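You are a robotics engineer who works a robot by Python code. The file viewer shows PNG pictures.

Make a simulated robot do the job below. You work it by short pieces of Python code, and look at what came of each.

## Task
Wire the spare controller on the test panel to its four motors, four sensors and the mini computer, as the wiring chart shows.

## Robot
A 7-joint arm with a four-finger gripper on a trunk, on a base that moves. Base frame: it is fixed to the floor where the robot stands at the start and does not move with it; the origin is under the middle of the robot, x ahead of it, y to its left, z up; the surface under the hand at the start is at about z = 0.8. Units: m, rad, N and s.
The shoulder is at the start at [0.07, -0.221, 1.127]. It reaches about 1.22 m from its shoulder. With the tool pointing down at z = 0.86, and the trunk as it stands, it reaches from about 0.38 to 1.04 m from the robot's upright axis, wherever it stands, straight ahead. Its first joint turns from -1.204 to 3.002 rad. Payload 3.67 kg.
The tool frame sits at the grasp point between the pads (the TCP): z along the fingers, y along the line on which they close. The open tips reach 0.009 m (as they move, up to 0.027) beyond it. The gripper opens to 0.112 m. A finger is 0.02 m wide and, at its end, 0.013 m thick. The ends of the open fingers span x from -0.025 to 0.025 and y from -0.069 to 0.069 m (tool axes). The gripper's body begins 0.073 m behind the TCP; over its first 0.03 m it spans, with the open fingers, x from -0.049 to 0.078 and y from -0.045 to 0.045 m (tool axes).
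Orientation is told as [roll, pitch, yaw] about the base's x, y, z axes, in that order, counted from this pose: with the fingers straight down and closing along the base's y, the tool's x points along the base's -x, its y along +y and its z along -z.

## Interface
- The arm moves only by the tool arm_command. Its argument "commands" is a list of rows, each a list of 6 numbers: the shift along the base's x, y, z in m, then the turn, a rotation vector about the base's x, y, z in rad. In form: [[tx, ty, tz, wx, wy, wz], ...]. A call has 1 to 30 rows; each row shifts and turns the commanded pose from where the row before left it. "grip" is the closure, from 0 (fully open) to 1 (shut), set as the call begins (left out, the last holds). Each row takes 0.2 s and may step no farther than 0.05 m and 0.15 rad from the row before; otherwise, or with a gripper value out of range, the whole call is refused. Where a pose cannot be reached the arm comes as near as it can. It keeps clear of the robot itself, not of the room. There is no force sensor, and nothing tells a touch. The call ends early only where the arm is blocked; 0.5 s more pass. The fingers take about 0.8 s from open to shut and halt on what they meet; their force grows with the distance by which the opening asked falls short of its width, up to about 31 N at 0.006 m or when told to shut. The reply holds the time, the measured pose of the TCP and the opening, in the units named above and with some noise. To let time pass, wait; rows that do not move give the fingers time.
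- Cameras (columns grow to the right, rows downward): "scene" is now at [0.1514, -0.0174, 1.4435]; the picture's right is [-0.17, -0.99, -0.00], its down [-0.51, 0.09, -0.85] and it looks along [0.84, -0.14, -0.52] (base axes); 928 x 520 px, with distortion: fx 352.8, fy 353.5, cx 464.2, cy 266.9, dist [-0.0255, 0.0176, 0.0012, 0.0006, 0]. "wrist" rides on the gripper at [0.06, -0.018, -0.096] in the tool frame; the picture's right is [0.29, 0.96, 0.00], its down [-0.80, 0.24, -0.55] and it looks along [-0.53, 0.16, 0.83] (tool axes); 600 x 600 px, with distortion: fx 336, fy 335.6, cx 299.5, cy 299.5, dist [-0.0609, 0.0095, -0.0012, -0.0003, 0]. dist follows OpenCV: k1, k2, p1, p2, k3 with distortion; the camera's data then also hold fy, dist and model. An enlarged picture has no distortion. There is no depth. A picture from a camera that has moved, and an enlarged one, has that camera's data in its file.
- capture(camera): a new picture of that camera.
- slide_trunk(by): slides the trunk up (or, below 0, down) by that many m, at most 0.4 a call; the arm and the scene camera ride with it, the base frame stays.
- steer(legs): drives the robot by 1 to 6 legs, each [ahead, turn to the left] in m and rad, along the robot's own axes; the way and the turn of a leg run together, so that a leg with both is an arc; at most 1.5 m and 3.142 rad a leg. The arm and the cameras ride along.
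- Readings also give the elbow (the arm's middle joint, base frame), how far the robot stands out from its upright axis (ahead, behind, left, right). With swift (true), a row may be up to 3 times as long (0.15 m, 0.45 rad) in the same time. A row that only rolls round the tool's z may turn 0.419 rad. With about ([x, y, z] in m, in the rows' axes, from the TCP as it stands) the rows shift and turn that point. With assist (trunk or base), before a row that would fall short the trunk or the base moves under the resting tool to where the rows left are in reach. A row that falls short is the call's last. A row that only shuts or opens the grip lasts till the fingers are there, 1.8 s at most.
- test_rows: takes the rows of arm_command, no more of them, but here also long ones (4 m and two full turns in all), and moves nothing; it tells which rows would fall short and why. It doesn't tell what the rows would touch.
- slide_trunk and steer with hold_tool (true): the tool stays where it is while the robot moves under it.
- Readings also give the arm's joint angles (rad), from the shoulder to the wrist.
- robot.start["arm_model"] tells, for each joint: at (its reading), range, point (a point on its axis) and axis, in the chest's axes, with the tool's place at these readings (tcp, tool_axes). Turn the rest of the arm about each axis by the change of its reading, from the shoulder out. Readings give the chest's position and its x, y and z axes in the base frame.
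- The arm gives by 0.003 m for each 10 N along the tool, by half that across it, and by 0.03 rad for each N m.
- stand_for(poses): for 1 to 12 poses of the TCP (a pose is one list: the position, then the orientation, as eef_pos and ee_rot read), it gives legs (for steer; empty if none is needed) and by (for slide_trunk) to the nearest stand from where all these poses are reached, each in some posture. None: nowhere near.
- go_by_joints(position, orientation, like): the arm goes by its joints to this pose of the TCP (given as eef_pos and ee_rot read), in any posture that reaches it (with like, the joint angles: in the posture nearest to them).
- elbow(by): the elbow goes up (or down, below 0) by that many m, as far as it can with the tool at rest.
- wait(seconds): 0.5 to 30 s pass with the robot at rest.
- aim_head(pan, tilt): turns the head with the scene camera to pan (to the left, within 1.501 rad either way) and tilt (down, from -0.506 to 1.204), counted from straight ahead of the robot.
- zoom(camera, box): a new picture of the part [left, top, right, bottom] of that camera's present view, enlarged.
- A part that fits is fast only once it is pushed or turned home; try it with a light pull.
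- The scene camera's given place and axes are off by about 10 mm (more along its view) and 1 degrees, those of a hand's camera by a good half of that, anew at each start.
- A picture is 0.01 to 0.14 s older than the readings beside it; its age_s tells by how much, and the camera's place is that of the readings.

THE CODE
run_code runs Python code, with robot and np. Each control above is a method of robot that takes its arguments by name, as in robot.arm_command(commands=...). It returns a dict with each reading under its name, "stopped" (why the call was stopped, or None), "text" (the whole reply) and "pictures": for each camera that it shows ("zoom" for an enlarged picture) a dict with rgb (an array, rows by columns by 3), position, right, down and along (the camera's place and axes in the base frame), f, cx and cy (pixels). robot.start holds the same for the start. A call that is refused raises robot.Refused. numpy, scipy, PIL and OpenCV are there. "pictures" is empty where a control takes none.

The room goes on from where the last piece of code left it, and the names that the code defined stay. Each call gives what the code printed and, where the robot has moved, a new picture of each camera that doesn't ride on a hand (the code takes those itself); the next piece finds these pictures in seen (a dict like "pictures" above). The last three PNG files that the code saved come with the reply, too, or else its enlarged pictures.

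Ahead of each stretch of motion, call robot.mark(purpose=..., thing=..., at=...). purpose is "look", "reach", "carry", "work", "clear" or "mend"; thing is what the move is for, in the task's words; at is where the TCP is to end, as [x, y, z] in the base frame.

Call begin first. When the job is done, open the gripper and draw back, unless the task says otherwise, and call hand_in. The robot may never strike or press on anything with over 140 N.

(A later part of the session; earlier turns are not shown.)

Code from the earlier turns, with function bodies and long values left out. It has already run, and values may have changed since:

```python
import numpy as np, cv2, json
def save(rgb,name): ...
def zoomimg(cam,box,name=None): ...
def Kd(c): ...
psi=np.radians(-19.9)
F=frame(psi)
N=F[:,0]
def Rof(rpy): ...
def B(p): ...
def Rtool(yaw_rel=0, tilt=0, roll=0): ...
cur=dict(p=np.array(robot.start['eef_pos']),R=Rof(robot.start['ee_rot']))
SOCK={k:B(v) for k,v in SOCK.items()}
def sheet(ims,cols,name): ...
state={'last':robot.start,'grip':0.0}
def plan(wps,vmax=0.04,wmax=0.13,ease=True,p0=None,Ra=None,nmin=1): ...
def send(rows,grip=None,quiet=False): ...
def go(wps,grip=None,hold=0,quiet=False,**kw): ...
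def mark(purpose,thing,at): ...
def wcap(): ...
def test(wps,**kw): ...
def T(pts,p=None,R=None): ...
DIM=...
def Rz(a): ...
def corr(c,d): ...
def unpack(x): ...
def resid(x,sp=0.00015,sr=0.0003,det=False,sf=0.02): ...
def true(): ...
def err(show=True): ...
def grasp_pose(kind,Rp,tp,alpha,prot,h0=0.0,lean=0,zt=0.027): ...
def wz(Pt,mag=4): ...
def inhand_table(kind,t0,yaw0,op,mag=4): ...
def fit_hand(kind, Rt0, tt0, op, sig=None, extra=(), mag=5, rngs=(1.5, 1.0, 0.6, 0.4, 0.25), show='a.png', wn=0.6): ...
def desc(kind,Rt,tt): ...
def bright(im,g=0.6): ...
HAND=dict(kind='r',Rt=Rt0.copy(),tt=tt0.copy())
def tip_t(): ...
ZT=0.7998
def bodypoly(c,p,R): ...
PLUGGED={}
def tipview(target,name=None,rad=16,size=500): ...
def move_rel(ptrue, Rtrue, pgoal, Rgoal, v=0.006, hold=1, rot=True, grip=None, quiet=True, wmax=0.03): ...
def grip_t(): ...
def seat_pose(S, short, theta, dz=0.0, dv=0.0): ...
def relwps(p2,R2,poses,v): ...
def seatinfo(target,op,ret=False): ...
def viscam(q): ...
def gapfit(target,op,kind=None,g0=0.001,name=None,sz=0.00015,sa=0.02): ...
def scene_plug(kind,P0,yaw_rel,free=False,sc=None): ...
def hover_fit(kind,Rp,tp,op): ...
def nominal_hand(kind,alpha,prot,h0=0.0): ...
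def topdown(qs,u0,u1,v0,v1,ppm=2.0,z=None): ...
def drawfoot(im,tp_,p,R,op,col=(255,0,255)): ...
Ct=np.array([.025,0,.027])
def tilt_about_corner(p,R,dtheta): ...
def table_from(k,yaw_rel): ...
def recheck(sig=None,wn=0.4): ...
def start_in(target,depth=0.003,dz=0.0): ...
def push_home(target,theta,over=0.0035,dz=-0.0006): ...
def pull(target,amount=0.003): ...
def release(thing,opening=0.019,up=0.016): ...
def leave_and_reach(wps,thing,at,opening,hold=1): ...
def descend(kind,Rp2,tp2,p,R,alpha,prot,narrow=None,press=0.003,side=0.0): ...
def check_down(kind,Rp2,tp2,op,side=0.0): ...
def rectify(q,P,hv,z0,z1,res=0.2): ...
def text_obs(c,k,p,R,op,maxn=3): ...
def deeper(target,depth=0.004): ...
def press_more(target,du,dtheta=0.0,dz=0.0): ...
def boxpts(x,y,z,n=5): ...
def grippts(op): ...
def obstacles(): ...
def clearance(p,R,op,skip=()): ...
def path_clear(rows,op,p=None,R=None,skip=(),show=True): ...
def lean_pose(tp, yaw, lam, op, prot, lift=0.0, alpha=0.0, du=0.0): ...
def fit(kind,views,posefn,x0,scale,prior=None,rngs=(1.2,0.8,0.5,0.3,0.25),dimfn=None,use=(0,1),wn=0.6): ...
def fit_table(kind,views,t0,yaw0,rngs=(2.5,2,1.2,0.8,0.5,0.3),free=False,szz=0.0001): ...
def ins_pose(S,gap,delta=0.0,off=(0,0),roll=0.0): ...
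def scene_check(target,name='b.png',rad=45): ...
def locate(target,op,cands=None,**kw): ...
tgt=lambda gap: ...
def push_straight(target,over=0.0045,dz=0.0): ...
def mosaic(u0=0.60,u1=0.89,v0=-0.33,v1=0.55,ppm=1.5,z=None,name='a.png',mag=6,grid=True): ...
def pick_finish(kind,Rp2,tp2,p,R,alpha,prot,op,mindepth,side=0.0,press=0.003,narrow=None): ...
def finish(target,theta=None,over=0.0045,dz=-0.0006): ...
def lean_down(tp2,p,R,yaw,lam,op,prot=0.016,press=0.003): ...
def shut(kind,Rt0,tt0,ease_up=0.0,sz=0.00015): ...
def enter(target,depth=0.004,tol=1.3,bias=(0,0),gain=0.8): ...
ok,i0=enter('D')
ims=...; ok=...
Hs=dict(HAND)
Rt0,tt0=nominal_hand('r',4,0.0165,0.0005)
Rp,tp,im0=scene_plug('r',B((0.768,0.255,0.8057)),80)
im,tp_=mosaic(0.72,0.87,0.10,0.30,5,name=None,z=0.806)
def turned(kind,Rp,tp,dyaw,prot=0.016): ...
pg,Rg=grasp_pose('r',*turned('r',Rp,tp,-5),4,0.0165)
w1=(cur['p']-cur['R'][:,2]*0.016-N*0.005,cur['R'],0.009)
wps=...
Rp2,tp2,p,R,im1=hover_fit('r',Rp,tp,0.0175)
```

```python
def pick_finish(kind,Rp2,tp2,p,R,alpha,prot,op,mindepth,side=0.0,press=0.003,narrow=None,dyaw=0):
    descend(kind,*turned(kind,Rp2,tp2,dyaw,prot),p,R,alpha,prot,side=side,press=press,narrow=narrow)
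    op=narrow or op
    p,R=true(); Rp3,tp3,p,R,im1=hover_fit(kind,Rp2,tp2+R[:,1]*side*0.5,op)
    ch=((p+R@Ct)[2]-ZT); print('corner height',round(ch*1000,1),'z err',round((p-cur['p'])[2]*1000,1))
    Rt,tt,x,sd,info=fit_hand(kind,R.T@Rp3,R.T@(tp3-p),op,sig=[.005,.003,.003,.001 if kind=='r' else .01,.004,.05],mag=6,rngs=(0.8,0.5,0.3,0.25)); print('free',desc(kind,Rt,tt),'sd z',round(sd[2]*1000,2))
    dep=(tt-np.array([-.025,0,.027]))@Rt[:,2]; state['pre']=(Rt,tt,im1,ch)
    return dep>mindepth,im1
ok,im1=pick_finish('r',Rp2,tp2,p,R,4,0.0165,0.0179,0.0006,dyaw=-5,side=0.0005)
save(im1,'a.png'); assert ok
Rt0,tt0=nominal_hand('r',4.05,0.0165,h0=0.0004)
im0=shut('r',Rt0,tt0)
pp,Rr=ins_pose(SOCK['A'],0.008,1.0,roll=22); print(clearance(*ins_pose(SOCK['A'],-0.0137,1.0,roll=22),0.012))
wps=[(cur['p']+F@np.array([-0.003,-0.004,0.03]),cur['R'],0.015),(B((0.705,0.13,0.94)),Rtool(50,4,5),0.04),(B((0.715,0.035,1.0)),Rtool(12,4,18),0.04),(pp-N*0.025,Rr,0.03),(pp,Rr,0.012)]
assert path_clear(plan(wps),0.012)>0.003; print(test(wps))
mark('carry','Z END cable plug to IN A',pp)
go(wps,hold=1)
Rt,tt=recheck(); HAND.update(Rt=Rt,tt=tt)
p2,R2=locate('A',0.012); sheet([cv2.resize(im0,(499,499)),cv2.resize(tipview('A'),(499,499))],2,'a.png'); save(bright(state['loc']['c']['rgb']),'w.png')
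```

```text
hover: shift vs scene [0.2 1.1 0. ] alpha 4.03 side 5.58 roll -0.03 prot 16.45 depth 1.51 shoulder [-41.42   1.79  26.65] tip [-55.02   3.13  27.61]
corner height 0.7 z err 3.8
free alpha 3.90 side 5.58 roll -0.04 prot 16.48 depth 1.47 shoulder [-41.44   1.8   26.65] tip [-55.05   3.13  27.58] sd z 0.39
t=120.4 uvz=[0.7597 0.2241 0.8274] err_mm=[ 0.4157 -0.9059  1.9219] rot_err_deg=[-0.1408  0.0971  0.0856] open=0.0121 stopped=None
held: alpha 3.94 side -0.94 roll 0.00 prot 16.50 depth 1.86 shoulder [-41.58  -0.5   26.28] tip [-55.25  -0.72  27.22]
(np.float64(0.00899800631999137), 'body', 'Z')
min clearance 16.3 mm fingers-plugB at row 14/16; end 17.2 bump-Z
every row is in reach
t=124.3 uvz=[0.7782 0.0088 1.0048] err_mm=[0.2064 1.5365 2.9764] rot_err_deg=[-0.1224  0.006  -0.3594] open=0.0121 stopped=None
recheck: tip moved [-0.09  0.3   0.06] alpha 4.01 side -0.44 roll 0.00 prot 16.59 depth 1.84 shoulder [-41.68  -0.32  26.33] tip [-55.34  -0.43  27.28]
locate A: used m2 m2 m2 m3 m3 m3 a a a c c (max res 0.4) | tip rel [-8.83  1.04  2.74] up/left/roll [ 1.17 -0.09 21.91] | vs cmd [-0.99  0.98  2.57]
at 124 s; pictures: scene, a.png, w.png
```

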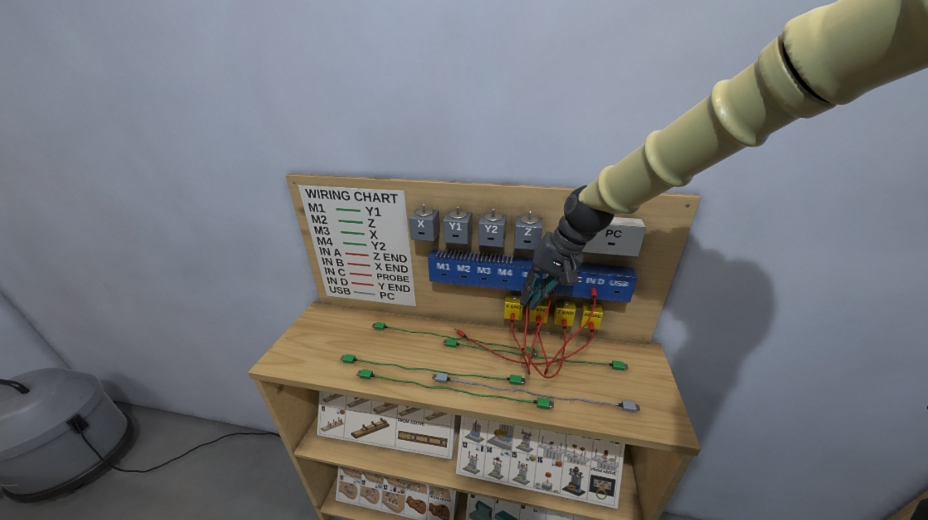

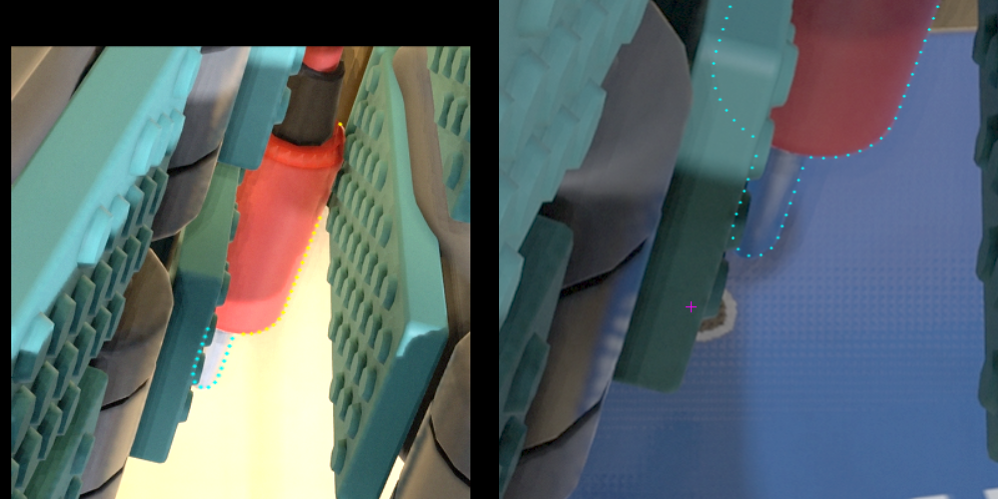

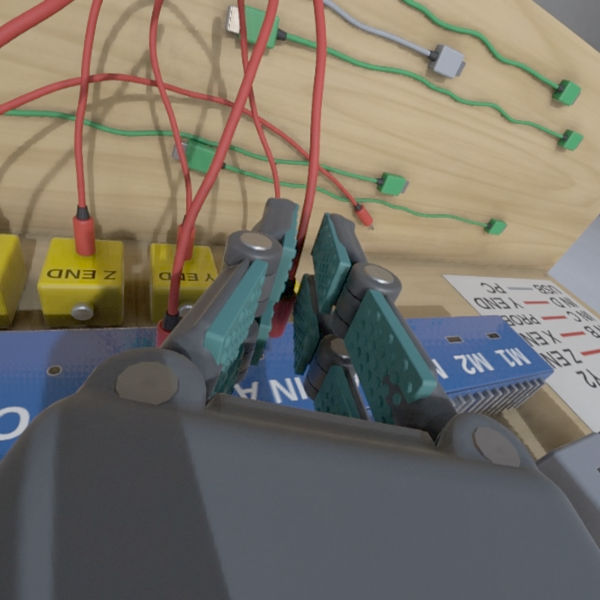

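```python
mark('work','Z END cable plug into IN A',ins_pose(SOCK['A'],-0.0137,1.0,roll=22)[0])
ok,i0=enter('A'); ims=[i0]
if ok: ok,i_=finish('A'); ims+=i_
print(ok); sheet(ims,3,'a.png')
im,tp_=mosaic(0.60,0.89,-0.2,0.35,2.0,name='b.png')
```

```text
locate A: used m2 m2 m2 m3 m3 m3 a a a c c (max res 0.3) | tip rel [-1.42 -0.68 -0.9 ] up/left/roll [ 1.15 -0.13 21.89] | vs cmd [-0.41  0.13  1.15]
locate A: used m2 m2 m2 m3 m3 m3 a a a c (max res 0.4) | tip rel [-1.24 -0.57 -1.04] up/left/roll [ 1.15 -0.12 21.91] | vs cmd [-0.93 -0.32  0.29]
locate A: used m2 m2 m2 m3 m3 m3 a a a c c c (max res 0.3) | tip rel [ 3.64  0.44 -0.27] up/left/roll [ 1.14 -0.15 21.83] | vs cmd [-1.29  0.3   0.25]
locate A: used m2 m2 m2 M2 m3 m3 m3 a a a c c c (max res 1.2) | tip rel [13.93  0.29 -0.26] up/left/roll [ 0.48  0.36 21.93] | vs cmd [-3.95  0.08  0.36]
gap A: -0.16 mm  v,z [0.15 0.03] rot [-0.  -0.8  0.6] sd 0.23 | hand: alpha 3.80 side -0.09 roll 21.94 prot 16.53 depth 1.95 shoulder [-41.64  -0.21  25.93] tip [-55.31  -0.23  26.84]
t=129.4 uvz=[0.8009 0.0055 1.001 ] err_mm=[ 3.7795 -1.4081 -0.7197] rot_err_deg=[-0.0643  0.062  -0.1252] open=0.0121 stopped=None
locate A: used m2 m2 M2 m3 m3 m3 a a a c c c (max res 19.2) | tip rel [13.96  0.08  0.02] up/left/roll [ 1.01 -0.08 21.91] | vs cmd [2.77 0.32 0.11]
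gap A: -0.20 mm  v,z [0.15 0.03] rot [-0.  -0.8  0.6] sd 0.23 | hand: alpha 4.47 side 0.08 roll 21.91 prot 16.51 depth 1.95 shoulder [-41.63  -0.18  26.11] tip [-55.29  -0.16  27.18]
True
at 129 s; pictures: scene, a.png, b.png
```

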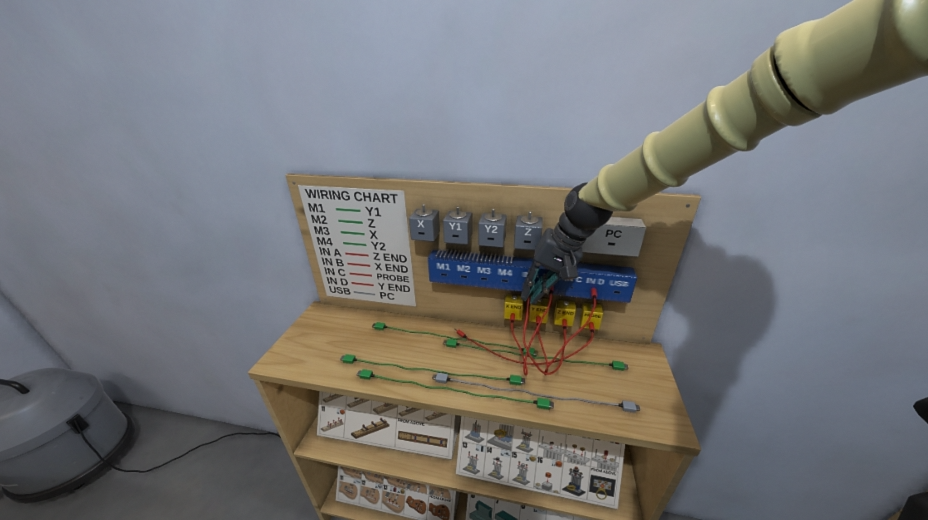

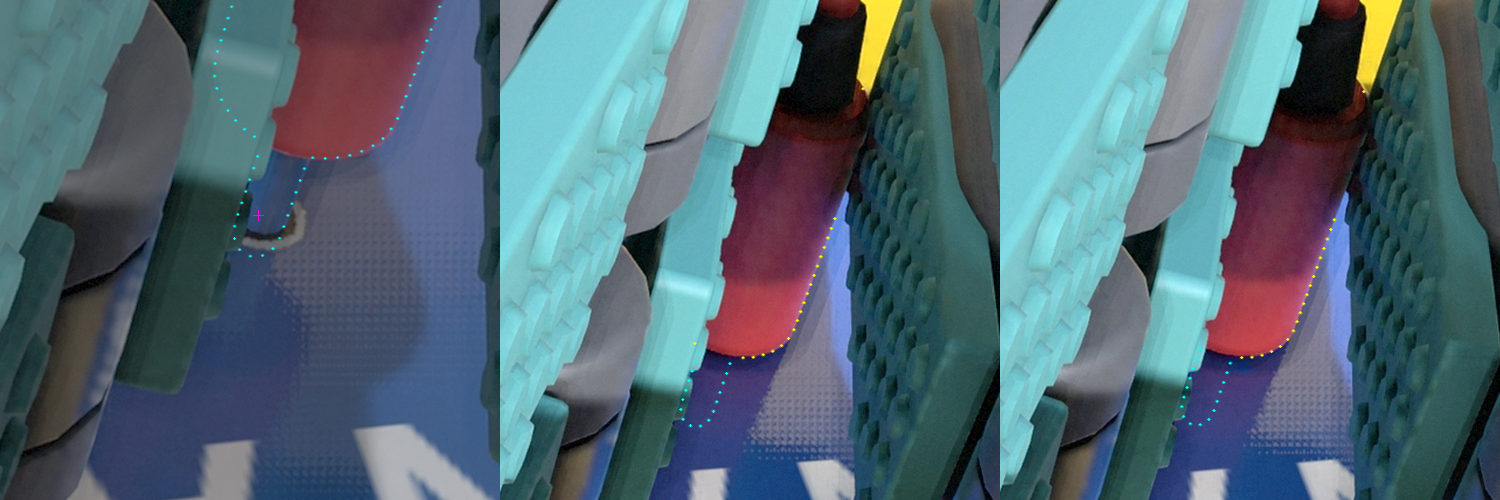

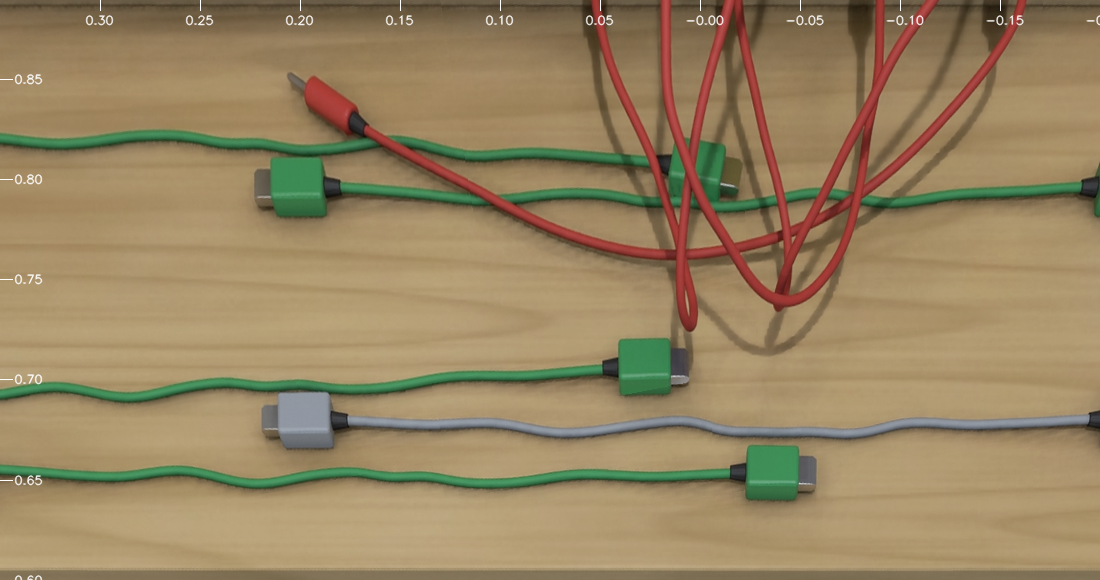

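```python
PLUGGED['A']='r2L'
def enter(target,depth=0.004,tol=1.5,bias=(0,0),relax=0.45):
    for it in range(2):
        L=state['loc']; le=(L['rel'][1:]-np.array(bias))/1000; gap=-L['rel'][0]/1000
        off=((L['p']-cur['p'])@F)[1:]; lat=np.hypot(*le)*1000
        if gap>0.004: le=le-relax*(off-np.array([0.0004,0.0009]))
        tg=lambda d:cur['p']+F@np.array([d+gap,-le[0],-le[1]])
        if it==0 and lat>tol:
            go([(tg(-0.003),cur['R'],0.003)],hold=1,ease=False,quiet=True); locate(target,HAND['op'])
        else:
            mid=max(-0.002,-gap+0.0015)
            go([(tg(mid),cur['R'],0.003),(tg(depth),cur['R'],0.003)],hold=1,ease=False,quiet=True); locate(target,HAND['op'],usetarget=False); break
    L=state['loc']; return (L['rel'][0]>depth*1000-2.0 and np.hypot(*L['rel'][1:])<1.4),cv2.resize(tipview(target),(500,500))
Rp,tp,im0=scene_plug('r',B((0.835,0.185,0.8057)),52); yawp=np.arctan2(Rp[1,0],Rp[0,0])
def corner_pose(tp,yaw,theta,back,h0=0.0):
    R=Rof([0,-np.radians(theta),yaw]); C=np.r_[tp[:2],ZT+h0]-Rz(yaw)[:,0]*back
    return C-R@Ct,R
for th in(25,30,35,40):
    p_,R_=corner_pose(tp,yawp,th,0.012); print(th,clearance(p_,R_,0.018),clearance(p_-R_[:,2]*0.02,R_,0.018),clearance(p_+[0,0,0.01],R_,0.018))
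pg,Rg=corner_pose(tp,yawp,35,0.012)
im,tp_=mosaic(0.76,0.89,0.10,0.26,5,name=None)
for s in(-1,1):
    u=tp_(T([[.025,s*.009,.027],[.025,s*.022,.027]],pg,Rg)); cv2.line(im,tuple(int(x) for x in u[0]),tuple(int(x) for x in u[1]),(255,0,255),2)
sheet([im[:640,:640],cv2.resize(im0,(640,640))],2,'a.png')
```

```text
plug shoulder [0.8401 0.1938 0.8056] yaw 54.5
25 (np.float64(-0.01398311523639495), 'body', 'ctrl') (np.float64(-0.012879713875287968), 'body', 'ctrl') (np.float64(-0.015883417580523806), 'body', 'ctrl')
30 (np.float64(-0.005370193305987536), 'body', 'ctrl') (np.float64(-0.006313007489808564), 'body', 'ctrl') (np.float64(-0.008121278812935229), 'body', 'ctrl')
35 (np.float64(0.0005036843060933771), 'body', 'ctrl') (np.float64(0.001265398086106706), 'body', 'ctrl') (np.float64(-0.002075401230924201), 'body', 'ctrl')
40 (np.float64(0.009025198941820791), 'body', 'ctrl') (np.float64(0.009212602951910006), 'body', 'ctrl') (np.float64(0.0055308551208356205), 'body', 'ctrl')
at 129 s; pictures: a.png
```

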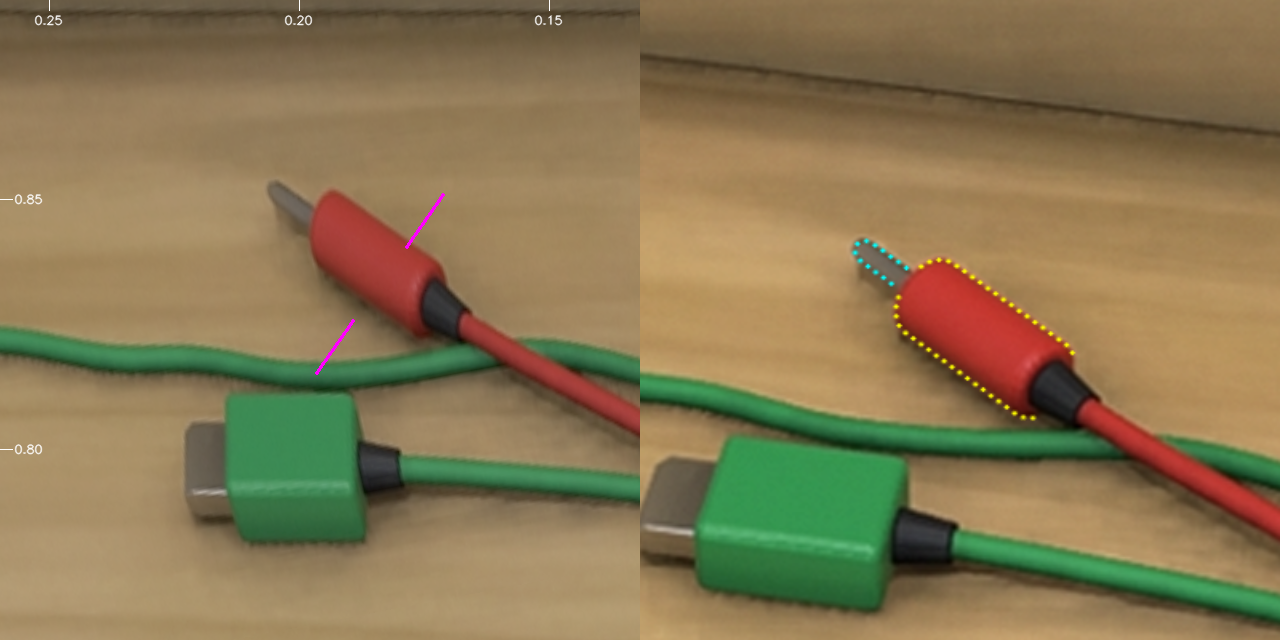

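```python
def minv(p,R,op,zmax=0.99):
    W=np.concatenate([(x@R.T+p)@F for x in grippts(op).values()]); W=W[W[:,2]<zmax]; i=W[:,1].argmin(); return W[i]
for hd in(54.5,48,44,40):
    for th in(34,38,42):
        Rn=Rz(psi+np.radians(hd)); G=tp-Rp[:,0]*0.008; t2=G+Rn[:,0]*0.008
        p_,R_=corner_pose(t2,psi+np.radians(hd),th,0.008); c1=clearance(p_,R_,0.019); c2=clearance(p_-R_[:,2]*0.012,R_,0.019)
        print(hd,th,round(c1[0]*1000,1),c1[1:],round(c2[0]*1000,1),minv(p_,R_,0.019))
```

```text
54.5 34 -2.2 ('body', 'ctrl') -2.0 [0.7783 0.0564 0.9794]
54.5 38 3.3 ('body', 'ctrl') 4.4 [0.7642 0.0348 0.9839]
54.5 42 10.7 ('body', 'ctrl') 11.1 [0.7304 0.0123 0.9893]
48 34 3.7 ('body', 'ctrl') 2.5 [0.7782 0.0632 0.9855]
48 38 8.2 ('fingers', 'board') 10.4 [0.7474 0.0438 0.9839]
48 42 9.7 ('fingers', 'board') 15.1 [0.7112 0.0253 0.9893]
44 34 5.7 ('fingers', 'board') 6.7 [0.7696 0.0675 0.9855]
44 38 7.3 ('fingers', 'board') 12.6 [0.7376 0.0503 0.9839]
44 42 9.0 ('fingers', 'board') 14.8 [0.7002 0.0343 0.9893]
40 34 5.0 ('fingers', 'board') 10.0 [0.7615 0.0724 0.9855]
40 38 6.6 ('fingers', 'board') 12.3 [0.7283 0.0575 0.9839]
40 42 8.4 ('fingers', 'board') 14.6 [0.6899 0.0441 0.9893]
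at 129 s; pictures: none, as the robot has not moved
```

```python
hd=psi+np.radians(44)
def corner_goal(Rp,tp): 
    G=tp-Rp[:,0]*0.009; return corner_pose(G+Rz(hd)[:,0]*0.009,hd,37,0.009)
pg,Rg=corner_goal(Rp,tp); ph=pg-Rg[:,2]*0.007+[0,0,0.003]
w1=(cur['p']-cur['R'][:,2]*0.016-N*0.006,cur['R'],0.009)
wps=[w1,(B((0.74,0.08,1.01)),Rtool(18,14,10),0.035),(B((0.745,0.15,0.92)),Rtool(40,30,0),0.04),(ph-Rg[:,2]*0.045,Rg,0.03),(ph-Rg[:,2]*0.014,Rg,0.02),(ph,Rg,0.009)]
assert path_clear(plan(wps),0.02,skip=('plugA',))>0.003; print(test(wps))
mark('clear','red cable plug in IN A',w1[0])
leave_and_reach(wps,'free plug of the PROBE cable',pg,0.0195)
Rp2,tp2,p,R,im1=hover_fit('r',Rp,tp,0.0195); save(im1,'a.png'); save(bright(wcap()['rgb']),'w.png')
```

```text
min clearance 10.1 mm fingers-board at row 15/16; end 10.1 fingers-board
every row is in reach
t=133.9 uvz=[0.835  0.1853 0.8448] err_mm=[ 0.4646 -0.8546 -0.199 ] rot_err_deg=[ 0.0818 -0.0189 -0.0334] open=0.0198 stopped=None
hover: shift vs scene [ 1.9 -0.1 -0.1] alpha 36.95 side 10.82 roll -0.02 prot -25.22 depth -33.35 shoulder [15.67  0.66 38.14] tip [ 4.91  3.23 46.23]
at 134 s; pictures: scene, a.png, w.png
```

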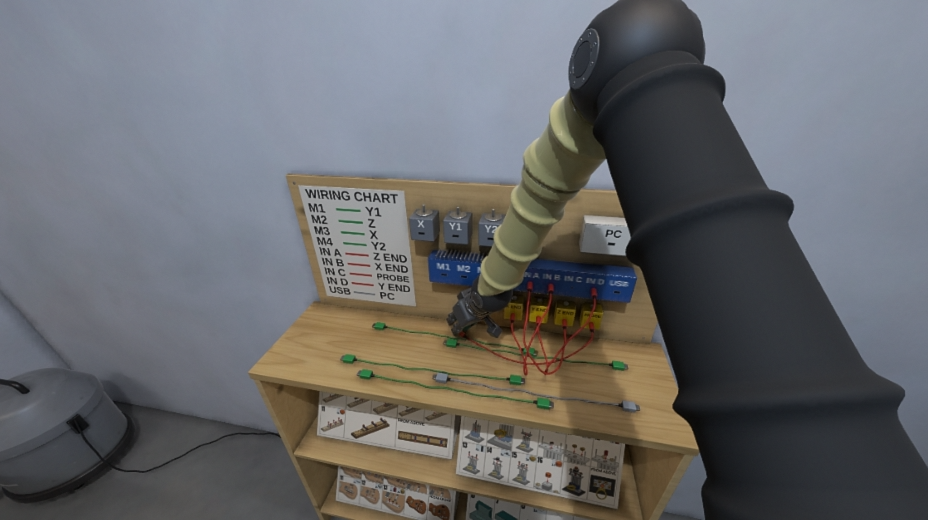

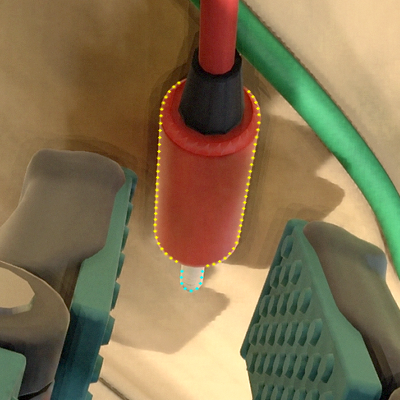

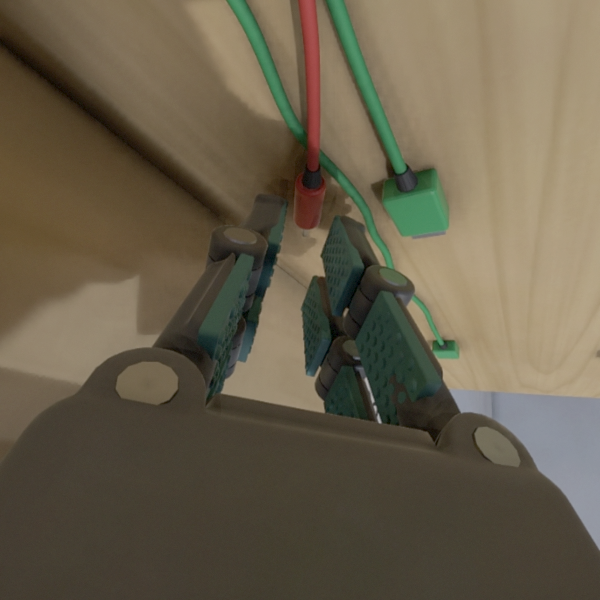

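```python
G=tp2-Rp2[:,0]*0.011; pg,Rg=corner_pose(G+Rz(hd)[:,0]*0.011,hd,37,0.011)
d=pg-p; end=cur['p']+d; end[2]=pg[2]-0.0012
print(clearance(pg-(tp2-tp),Rg,0.0195))
go([(end,cur['R'],0.004)],hold=1,ease=False)
p,R=true(); print('corner',(p+R@Ct)@F)
r=send([[0.]*6],grip=1.0); assert abs(r['opening']-0.0117)<0.0018
q,p,R=wz([0.02,0,0.03],4); save(bright(q['rgb']),'b.png')
tpl=B((0.762,0.185,0.8057)); hd2=psi+np.radians(65); ps,Rs=corner_pose(tpl,hd2,37,0.011,h0=0.0)
wps=[(cur['p']+F@np.array([-0.014,-0.008,0.016]),cur['R'],0.012),(ps+[0,0,0.022]+N*0.012,Rs,0.025),(ps+[0,0,0.0002],Rs,0.01)]
assert path_clear(plan(wps),0.012)>0.002
mark('carry','PROBE cable plug to free table',ps)
go(wps,hold=1)
p,R=true(); print('corner',(p+R@Ct)@F); save(bright(wcap()['rgb']),'w.png')
```

```text
(np.float64(0.0084186992074462), 'fingers', 'board')
t=134.7 uvz=[0.8382 0.1883 0.8363] err_mm=[0.3314 0.8593 1.0915] rot_err_deg=[ 0.0159 -0.0824 -0.1024] open=0.0198 stopped=None
corner [0.8357 0.1873 0.8005]
t=135.7 uvz=[0.8382 0.1883 0.8359] err_mm=[0.3314 0.8593 0.6915] rot_err_deg=[-0.0499 -0.1459 -0.1714] open=0.0121 stopped=None
min clearance 10.5 mm fingers-board at row 0/9; end 53.0 wrist-plugA
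t=137.8 uvz=[0.7605 0.1778 0.8357] err_mm=[ 1.5477 -0.5603 -0.9085] rot_err_deg=[ 0.0578 -0.1783 -0.0867] open=0.0121 stopped=None
corner [0.7578 0.1752 0.8004]
at 138 s; pictures: scene, b.png, w.png
```

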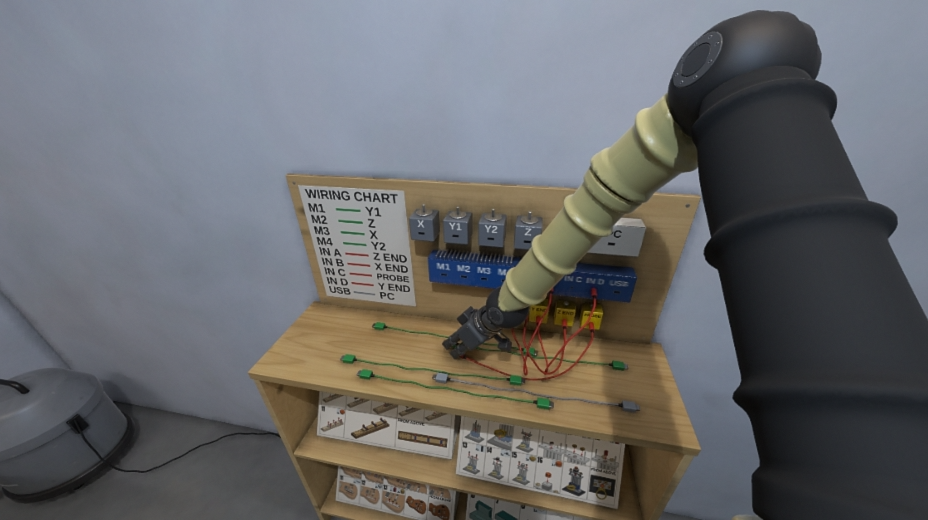

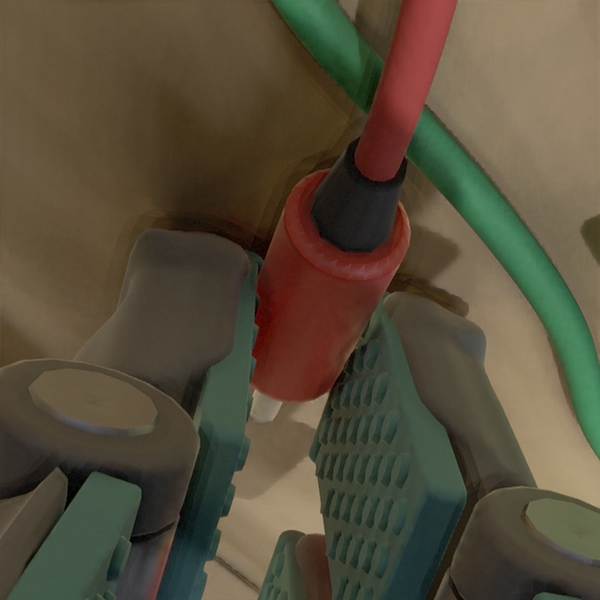

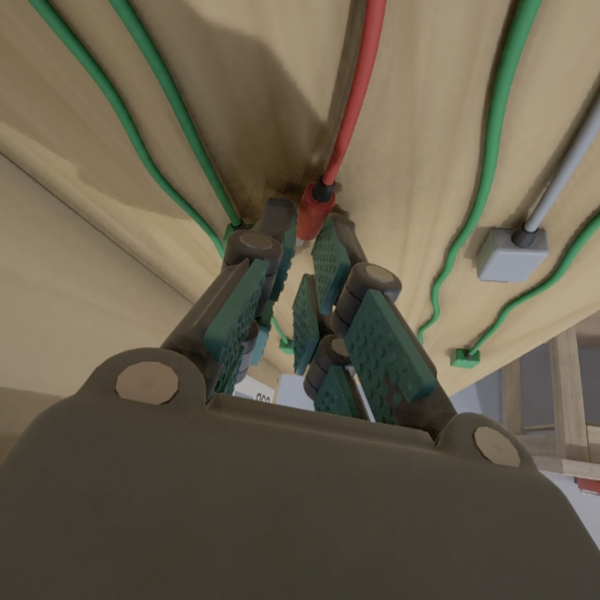

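```python
send([[0.]*6],grip=1-0.020/0.112)
Rp2,tp2,p,R,im0=hover_fit('r',Rz(hd2),tpl,0.02); print(tp2@F,np.degrees(np.arctan2(Rp2[1,0],Rp2[0,0])-psi))
pg,Rg=grasp_pose('r',Rp2,tp2,4,0.0165); d0=(cur['p']-p)*np.array([.5,.5,0])
pm,Rm=corner_pose(tp2,np.arctan2(Rp2[1,0],Rp2[0,0]),26,0.032,h0=0.009)
wps=[(pm+d0,Rm,0.012),(pg+d0+[0,0,0.005],Rg,0.012)]
assert path_clear(plan(wps),0.02)>0.003
mark('reach','PROBE cable plug',pg)
go(wps,hold=1)
Rp2,tp2,p,R,im1=hover_fit('r',Rp2,tp2,0.02); sheet([im0,im1],2,'a.png'); save(bright(zoomimg('wrist',[180,130,420,370])['rgb']),'b.png')
```

```text
t=138.4 uvz=[0.7602 0.1778 0.8368] err_mm=[ 1.2319 -0.5768  0.1915] rot_err_deg=[ 0.0578 -0.1783 -0.0867] open=0.0195 stopped=None
hover: shift vs scene [ 0.3 -0.2 -0. ] alpha 37.05 side 2.23 roll -0.13 prot -30.44 depth -25.32 shoulder [14.57  0.18 28.84] tip [ 3.64  0.72 37.09]
[0.7623 0.1848 0.8057] 67.23257367086568
min clearance 38.9 mm wrist-Y2 at row 5/6; end 38.9 wrist-Y2
t=140.0 uvz=[0.747  0.1442 0.8341] err_mm=[ 2.0322 -0.0829  0.6219] rot_err_deg=[ 0.3182 -0.01   -0.1447] open=0.0201 stopped=None
hover: shift vs scene [-0.4 -2.3 -0.1] alpha 4.23 side -0.14 roll 0.15 prot 13.61 depth -3.02 shoulder [-38.35   0.26  31.01] tip [-52.01   0.23  32.02]
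at 140 s; pictures: scene, a.png, b.png
```

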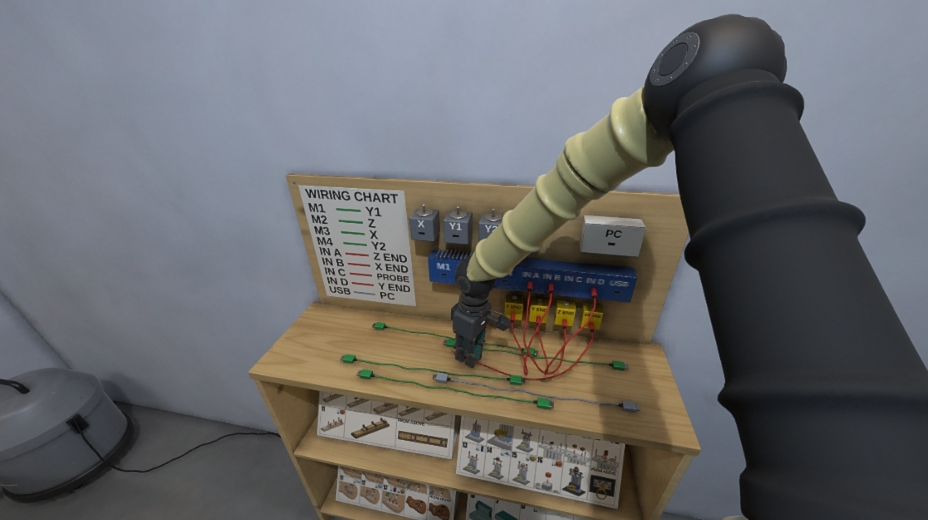

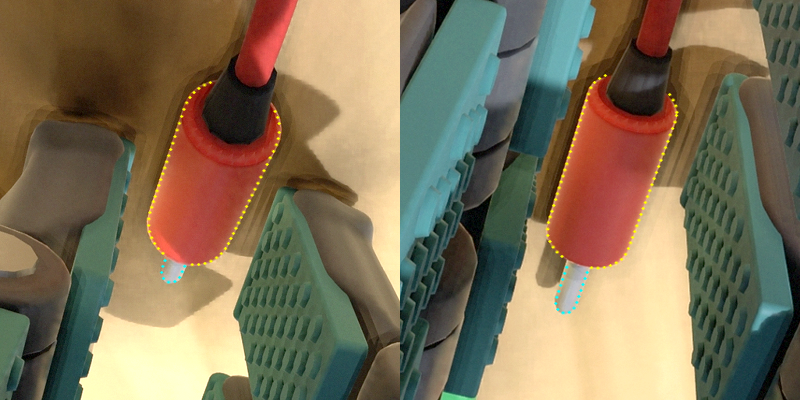

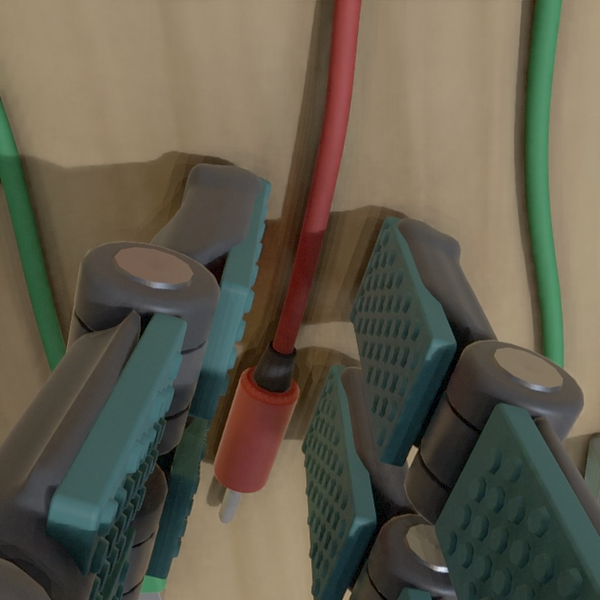

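```python
ok,im1=pick_finish('r',Rp2,tp2,p,R,4,0.0165,0.02,0.0006)
save(im1,'a.png'); assert ok
Rt0,tt0=nominal_hand('r',4.1,0.0165,h0=0.0004)
im0=shut('r',Rt0,tt0)
pp,Rr=ins_pose(SOCK['C'],0.008,1.0,roll=-14); print(clearance(*ins_pose(SOCK['C'],-0.0137,1.0,roll=-14),0.012))
wps=[(cur['p']+F@np.array([-0.01,-0.004,0.028]),cur['R'],0.015),(B((0.66,0.085,0.885)),Rtool(58,4,0),0.04),(B((0.615,-0.02,0.915)),Rtool(38,4,-3),0.04),(B((0.645,-0.085,0.995)),Rtool(10,4,-10),0.04),(pp-N*0.045+[0,0,0.008],Rr,0.035),(pp-N*0.018,Rr,0.02),(pp,Rr,0.011)]
assert path_clear(plan(wps),0.012)>0.003; print(test(wps))
mark('carry','PROBE cable plug to IN C',pp)
go(wps,hold=1)
Rt,tt=recheck(); HAND.update(Rt=Rt,tt=tt)
p2,R2=locate('C',0.012); sheet([cv2.resize(im0,(499,499)),cv2.resize(tipview('C'),(499,499))],2,'a.png'); save(bright(state['loc']['c']['rgb']),'w.png')
```

```text
hover: shift vs scene [-0.6 -0.   0. ] alpha 3.96 side -0.18 roll 0.06 prot 15.81 depth 2.17 shoulder [-40.92   0.07  25.93] tip [-54.59   0.02  26.88]
corner height 0.1 z err 3.1
free alpha 3.85 side -0.06 roll 0.05 prot 16.73 depth 1.20 shoulder [-41.78   0.2   26.93] tip [-55.45   0.19  27.85] sd z 0.39
t=141.6 uvz=[0.7454 0.144  0.829 ] err_mm=[1.8828 2.1074 3.5219] rot_err_deg=[-0.1792  0.1374 -0.0918] open=0.0119 stopped=None
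held: alpha 3.83 side 0.55 roll -0.00 prot 17.09 depth 1.77 shoulder [-42.17   0.08  26.38] tip [-55.84   0.21  27.29]
(np.float64(0.012213464393953332), 'body', 'Z')
min clearance 20.5 mm fingers-plugB at row 17/18; end 20.5 fingers-plugB
every row is in reach
t=145.6 uvz=[ 0.7798 -0.0747  1.0005] err_mm=[ 2.3468 -0.4293 -2.4105] rot_err_deg=[-0.1087 -0.1111 -0.0311] open=0.0119 stopped=None
recheck: tip moved [-0.07  0.19  0.01] alpha 3.46 side 0.88 roll -0.01 prot 17.17 depth 1.57 shoulder [-42.24   0.18  26.47] tip [-55.91   0.39  27.3 ]
locate C: used c c c d d d usb usb usb (max res 0.4) | tip rel [-7.73  0.96  0.52] up/left/roll [  1.28   0.74 -14.04] | vs cmd [0.18 0.71 0.53]
at 146 s; pictures: scene, a.png, w.png
```

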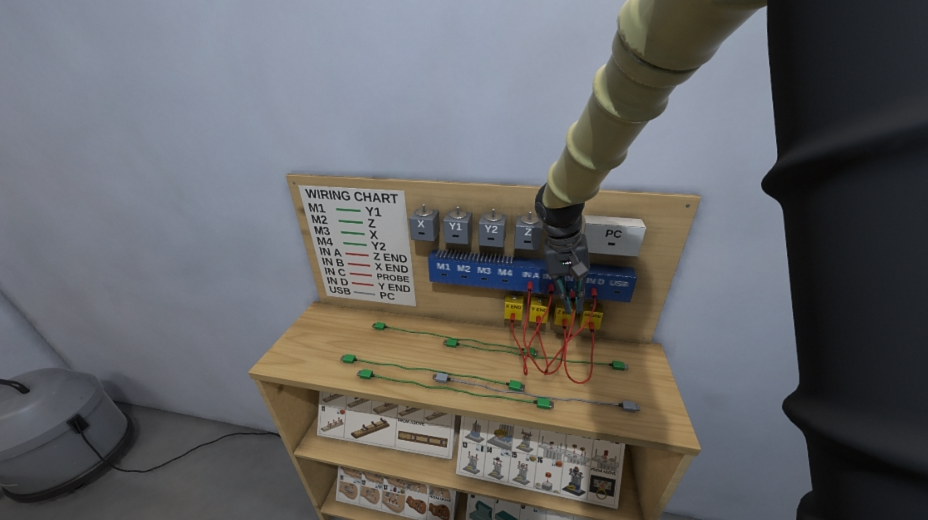

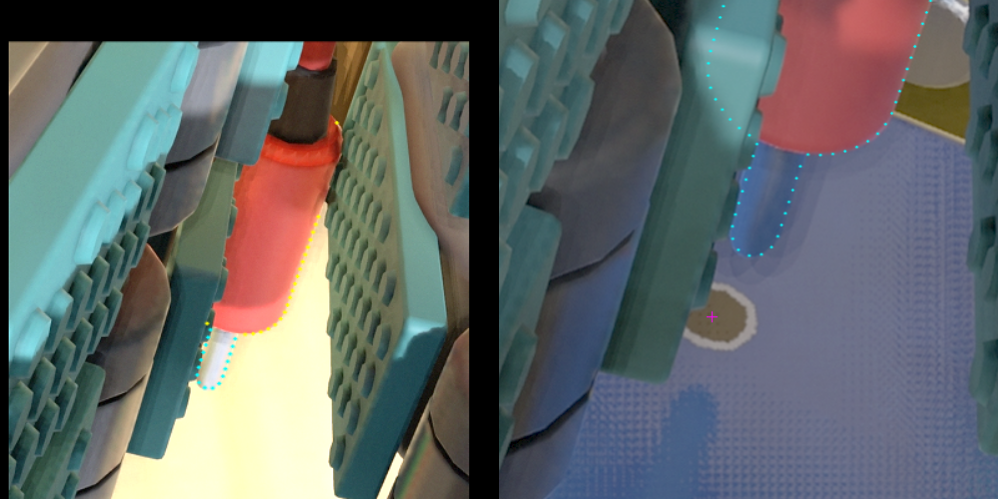

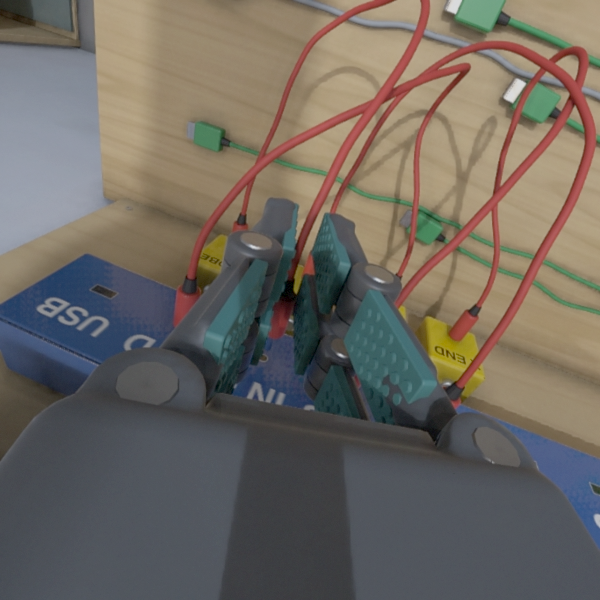

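```python
mark('work','PROBE cable plug into IN C',ins_pose(SOCK['C'],-0.0137,1.0,roll=-14)[0])
ok,i0=enter('C'); ims=[i0]
if ok: ok,i_=finish('C'); ims+=i_
print(ok); sheet(ims,3,'a.png')
im,tp_=mosaic(0.60,0.89,-0.33,0.50,1.5,name='b.png')
```

```text
locate C: used c c c d d d usb usb usb (max res 0.3) | tip rel [2.49 0.35 0.24] up/left/roll [  1.23   0.59 -14.09] | vs cmd [-1.29  1.09  0.97]
locate C: used m4 m4 m4 c c c d d d usb usb usb (max res 0.6) | tip rel [13.75  0.31 -0.52] up/left/roll [  0.91   0.53 -14.09] | vs cmd [-4.31  1.32  0.48]
gap C: 0.23 mm  v,z [0.13 0.01] rot [-0.  -0.6  0.2] sd 0.22 | hand: alpha 3.81 side 0.61 roll -14.09 prot 16.88 depth 2.37 shoulder [-42.01  -0.06  25.74] tip [-55.68   0.09  26.65]
t=149.3 uvz=[ 0.8004 -0.0751  1.0022] err_mm=[ 4.0928  0.1873 -0.0835] rot_err_deg=[-0.1044 -0.455   0.0831] open=0.0119 stopped=None
locate C: used m4 m4 m4 c c c d d d usb usb usb (max res 0.7) | tip rel [13.64  0.32 -0.43] up/left/roll [  1.53   0.7  -14.06] | vs cmd [ 2.63  1.14 -0.06]
gap C: 0.48 mm  v,z [0.07 0.01] rot [-0.  -0.5  0.2] sd 0.23 | hand: alpha 4.64 side 0.61 roll -14.05 prot 16.72 depth 2.67 shoulder [-41.89  -0.1   25.67] tip [-55.54   0.05  26.78]
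True
at 149 s; pictures: scene, a.png, b.png
```

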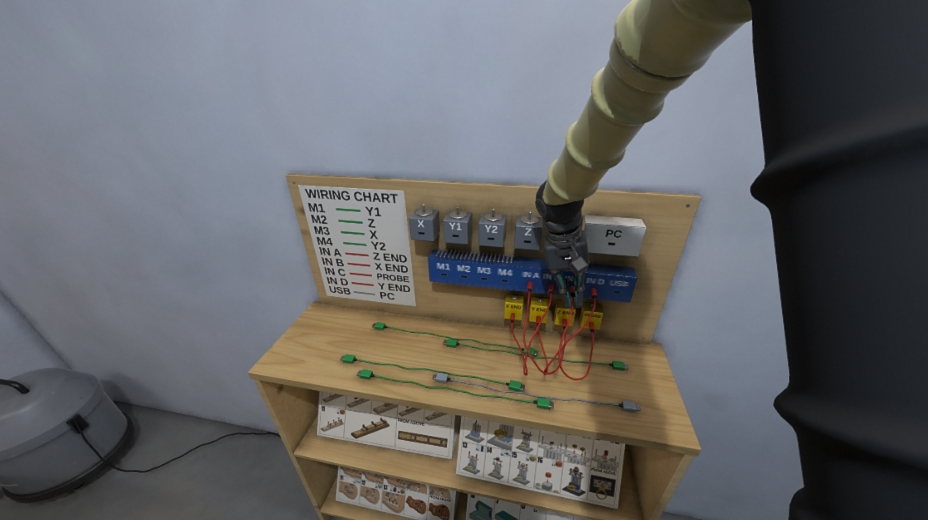

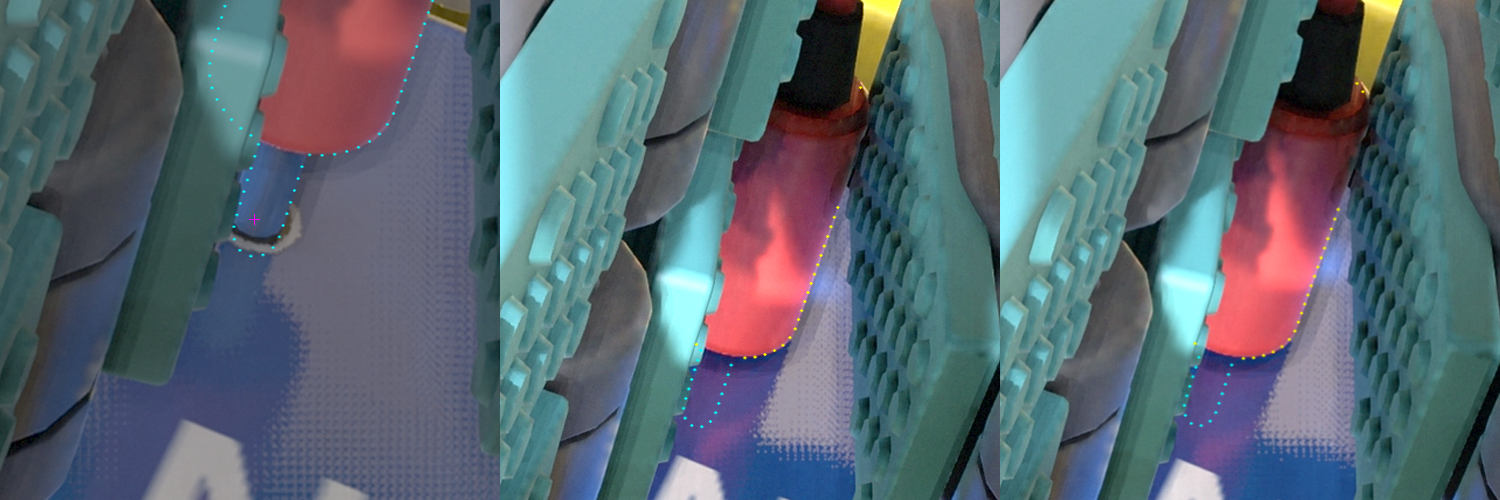

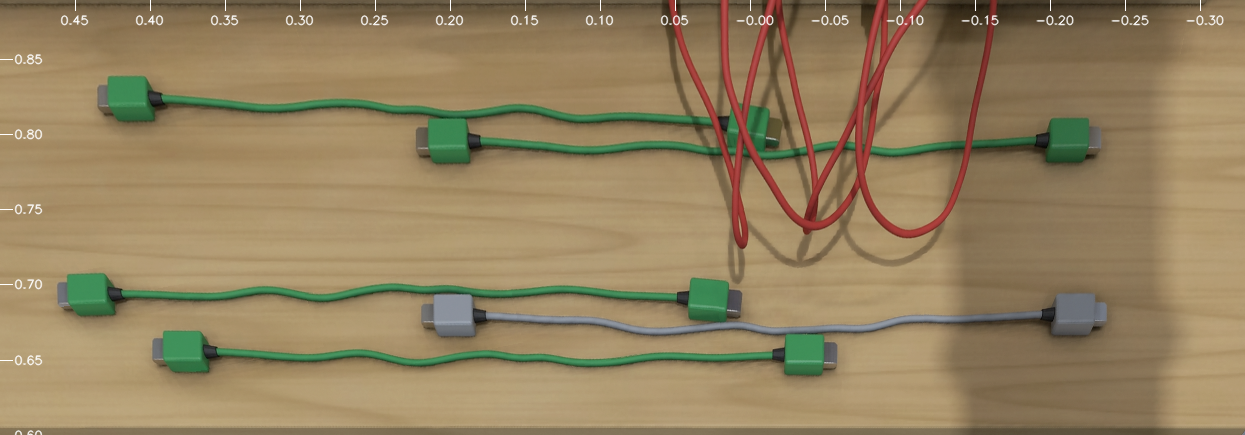

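```python
PLUGGED['C']='r0L'
Rp,tp,im0=scene_plug('g',B((0.792,0.203,0.8057)),90); yawp=np.arctan2(Rp[1,0],Rp[0,0])
def flat_pose(kind,tp,yaw,alpha,prot,h0,lam=0.0):
    # h0: height of the tips' middle line at the rear corner
    R=Rof([np.radians(lam),-np.radians(alpha),yaw]); dv=Rz(yaw)[:,0]
    Fc=R@np.array([-.025,0,.027]); C=R@Ct; p=np.r_[tp[:2],0]-dv*(prot+Fc@dv); lat=Rz(yaw)[:,1]; p=p-lat*(Fc@lat); p[2]=ZT+h0-C[2]
    return p,R
for lam in(-4,-5,-6,-7): 
    p_,R_=flat_pose('g',tp,yawp,0,0.010,0.0035,lam); print(lam,clearance(p_,R_,.026),clearance(p_+[0,0,0.03],R_,.026))
pg,Rg=flat_pose('g',tp,yawp,0,0.010,0.0035,-6.5); ph=pg-Rg[:,2]*0.008
w1=(cur['p']-cur['R'][:,2]*0.018-N*0.006,cur['R'],0.009)
wps=[w1,(B((0.745,0.0,1.045)),Rtool(25,3,-10),0.035),(B((0.745,0.15,0.98)),Rtool(75,0,-7),0.045),(ph-Rg[:,2]*0.05,Rg,0.035),(ph-Rg[:,2]*0.015,Rg,0.02),(ph,Rg,0.009)]
print(path_clear(plan(wps),0.026,skip=('plugC',))); print(test(wps))
drag=[(pg+F@np.array([-0.02,0.005,0.035]),Rg),(B((0.70,0.27,0.98)),Rtool(97,0,0)),(B((0.69,0.38,0.98)),Rtool(97,0,0)),(B((0.735,0.455,0.86)),Rtool(90,0,0)),(B((0.735,0.455,0.83)),Rtool(90,0,0))]
print(test(wps+drag)); print(test([(B((0.75,0.2,1.05)),Rtool(60)),(B((0.82,0.39,0.83)),Rtool(90)),(B((0.78,0.51,0.83)),Rtool(90))]))
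save(im0,'a.png')
```

```text
plug shoulder [0.7925 0.2125 0.8056] yaw 90.1
-4 (np.float64(0.0038168717783324535), 'wrist', 'Y1') (np.float64(0.0017241840709409928), 'wrist', 'Y1')
-5 (np.float64(0.008707660402472506), 'wrist', 'Y1') (np.float64(0.006092996247492155), 'wrist', 'Y1')
-6 (np.float64(0.013606874499363486), 'wrist', 'Y1') (np.float64(0.010471030348824684), 'wrist', 'Y1')
-7 (np.float64(0.01851302172093139), 'wrist', 'Y1') (np.float64(0.014856952783339983), 'wrist', 'Y1')
min clearance 11.3 mm fingers-plugB at row 3/20; end 17.0 wrist-Y1
0.011342191077304647
every row is in reach
every row is in reach
every row is in reach
at 149 s; pictures: scene, a.png
```

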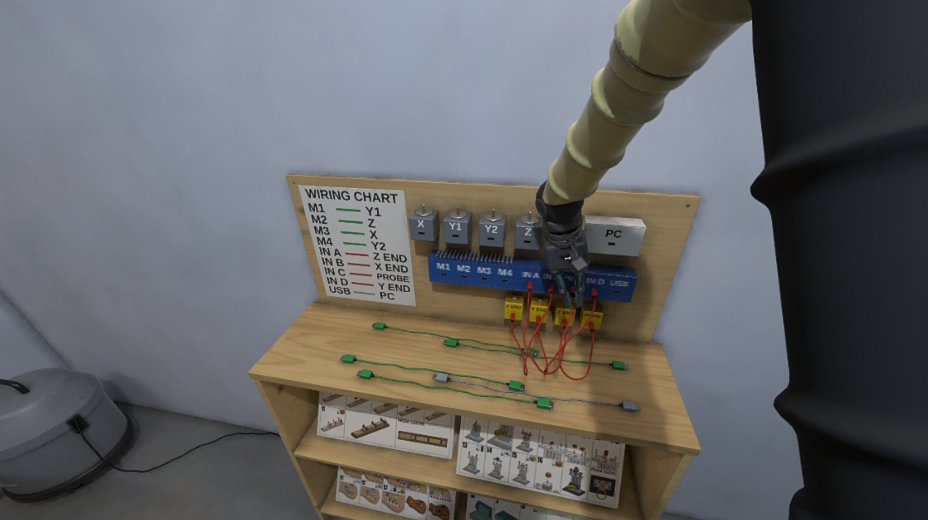

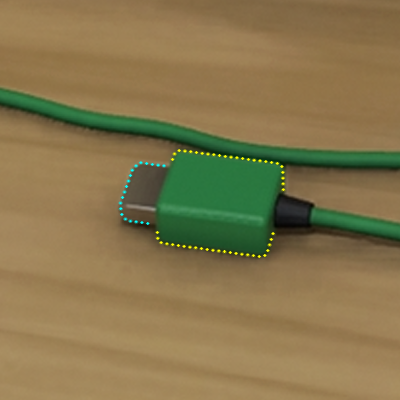

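```python
mark('clear','red cable plug in IN C',w1[0])
leave_and_reach(wps,'green cable plug',pg,0.026)
Rp2,tp2,p,R,im1=hover_fit('g',Rp,tp,0.026)
q,p,R=wz(R.T@(tp2-p)+[0.006,0,0],5); save(bright(q['rgb']),'b.png'); save(im1,'a.png'); GV=[(q,p,R,tp2.copy(),Rp2.copy())]
```

```text
t=154.5 uvz=[0.7895 0.1784 0.838 ] err_mm=[ 0.8911  0.8473 -0.075 ] rot_err_deg=[-0.1146 -0.1463 -0.2594] open=0.0261 stopped=None
hover: shift vs scene [ 1.4  1.2 -0.1] alpha -0.07 side 0.36 roll -6.69 prot 8.56 depth -6.04 shoulder [-33.57  -0.56  33.14] tip [-42.57  -0.51  33.13]
at 155 s; pictures: scene, b.png, a.png
```

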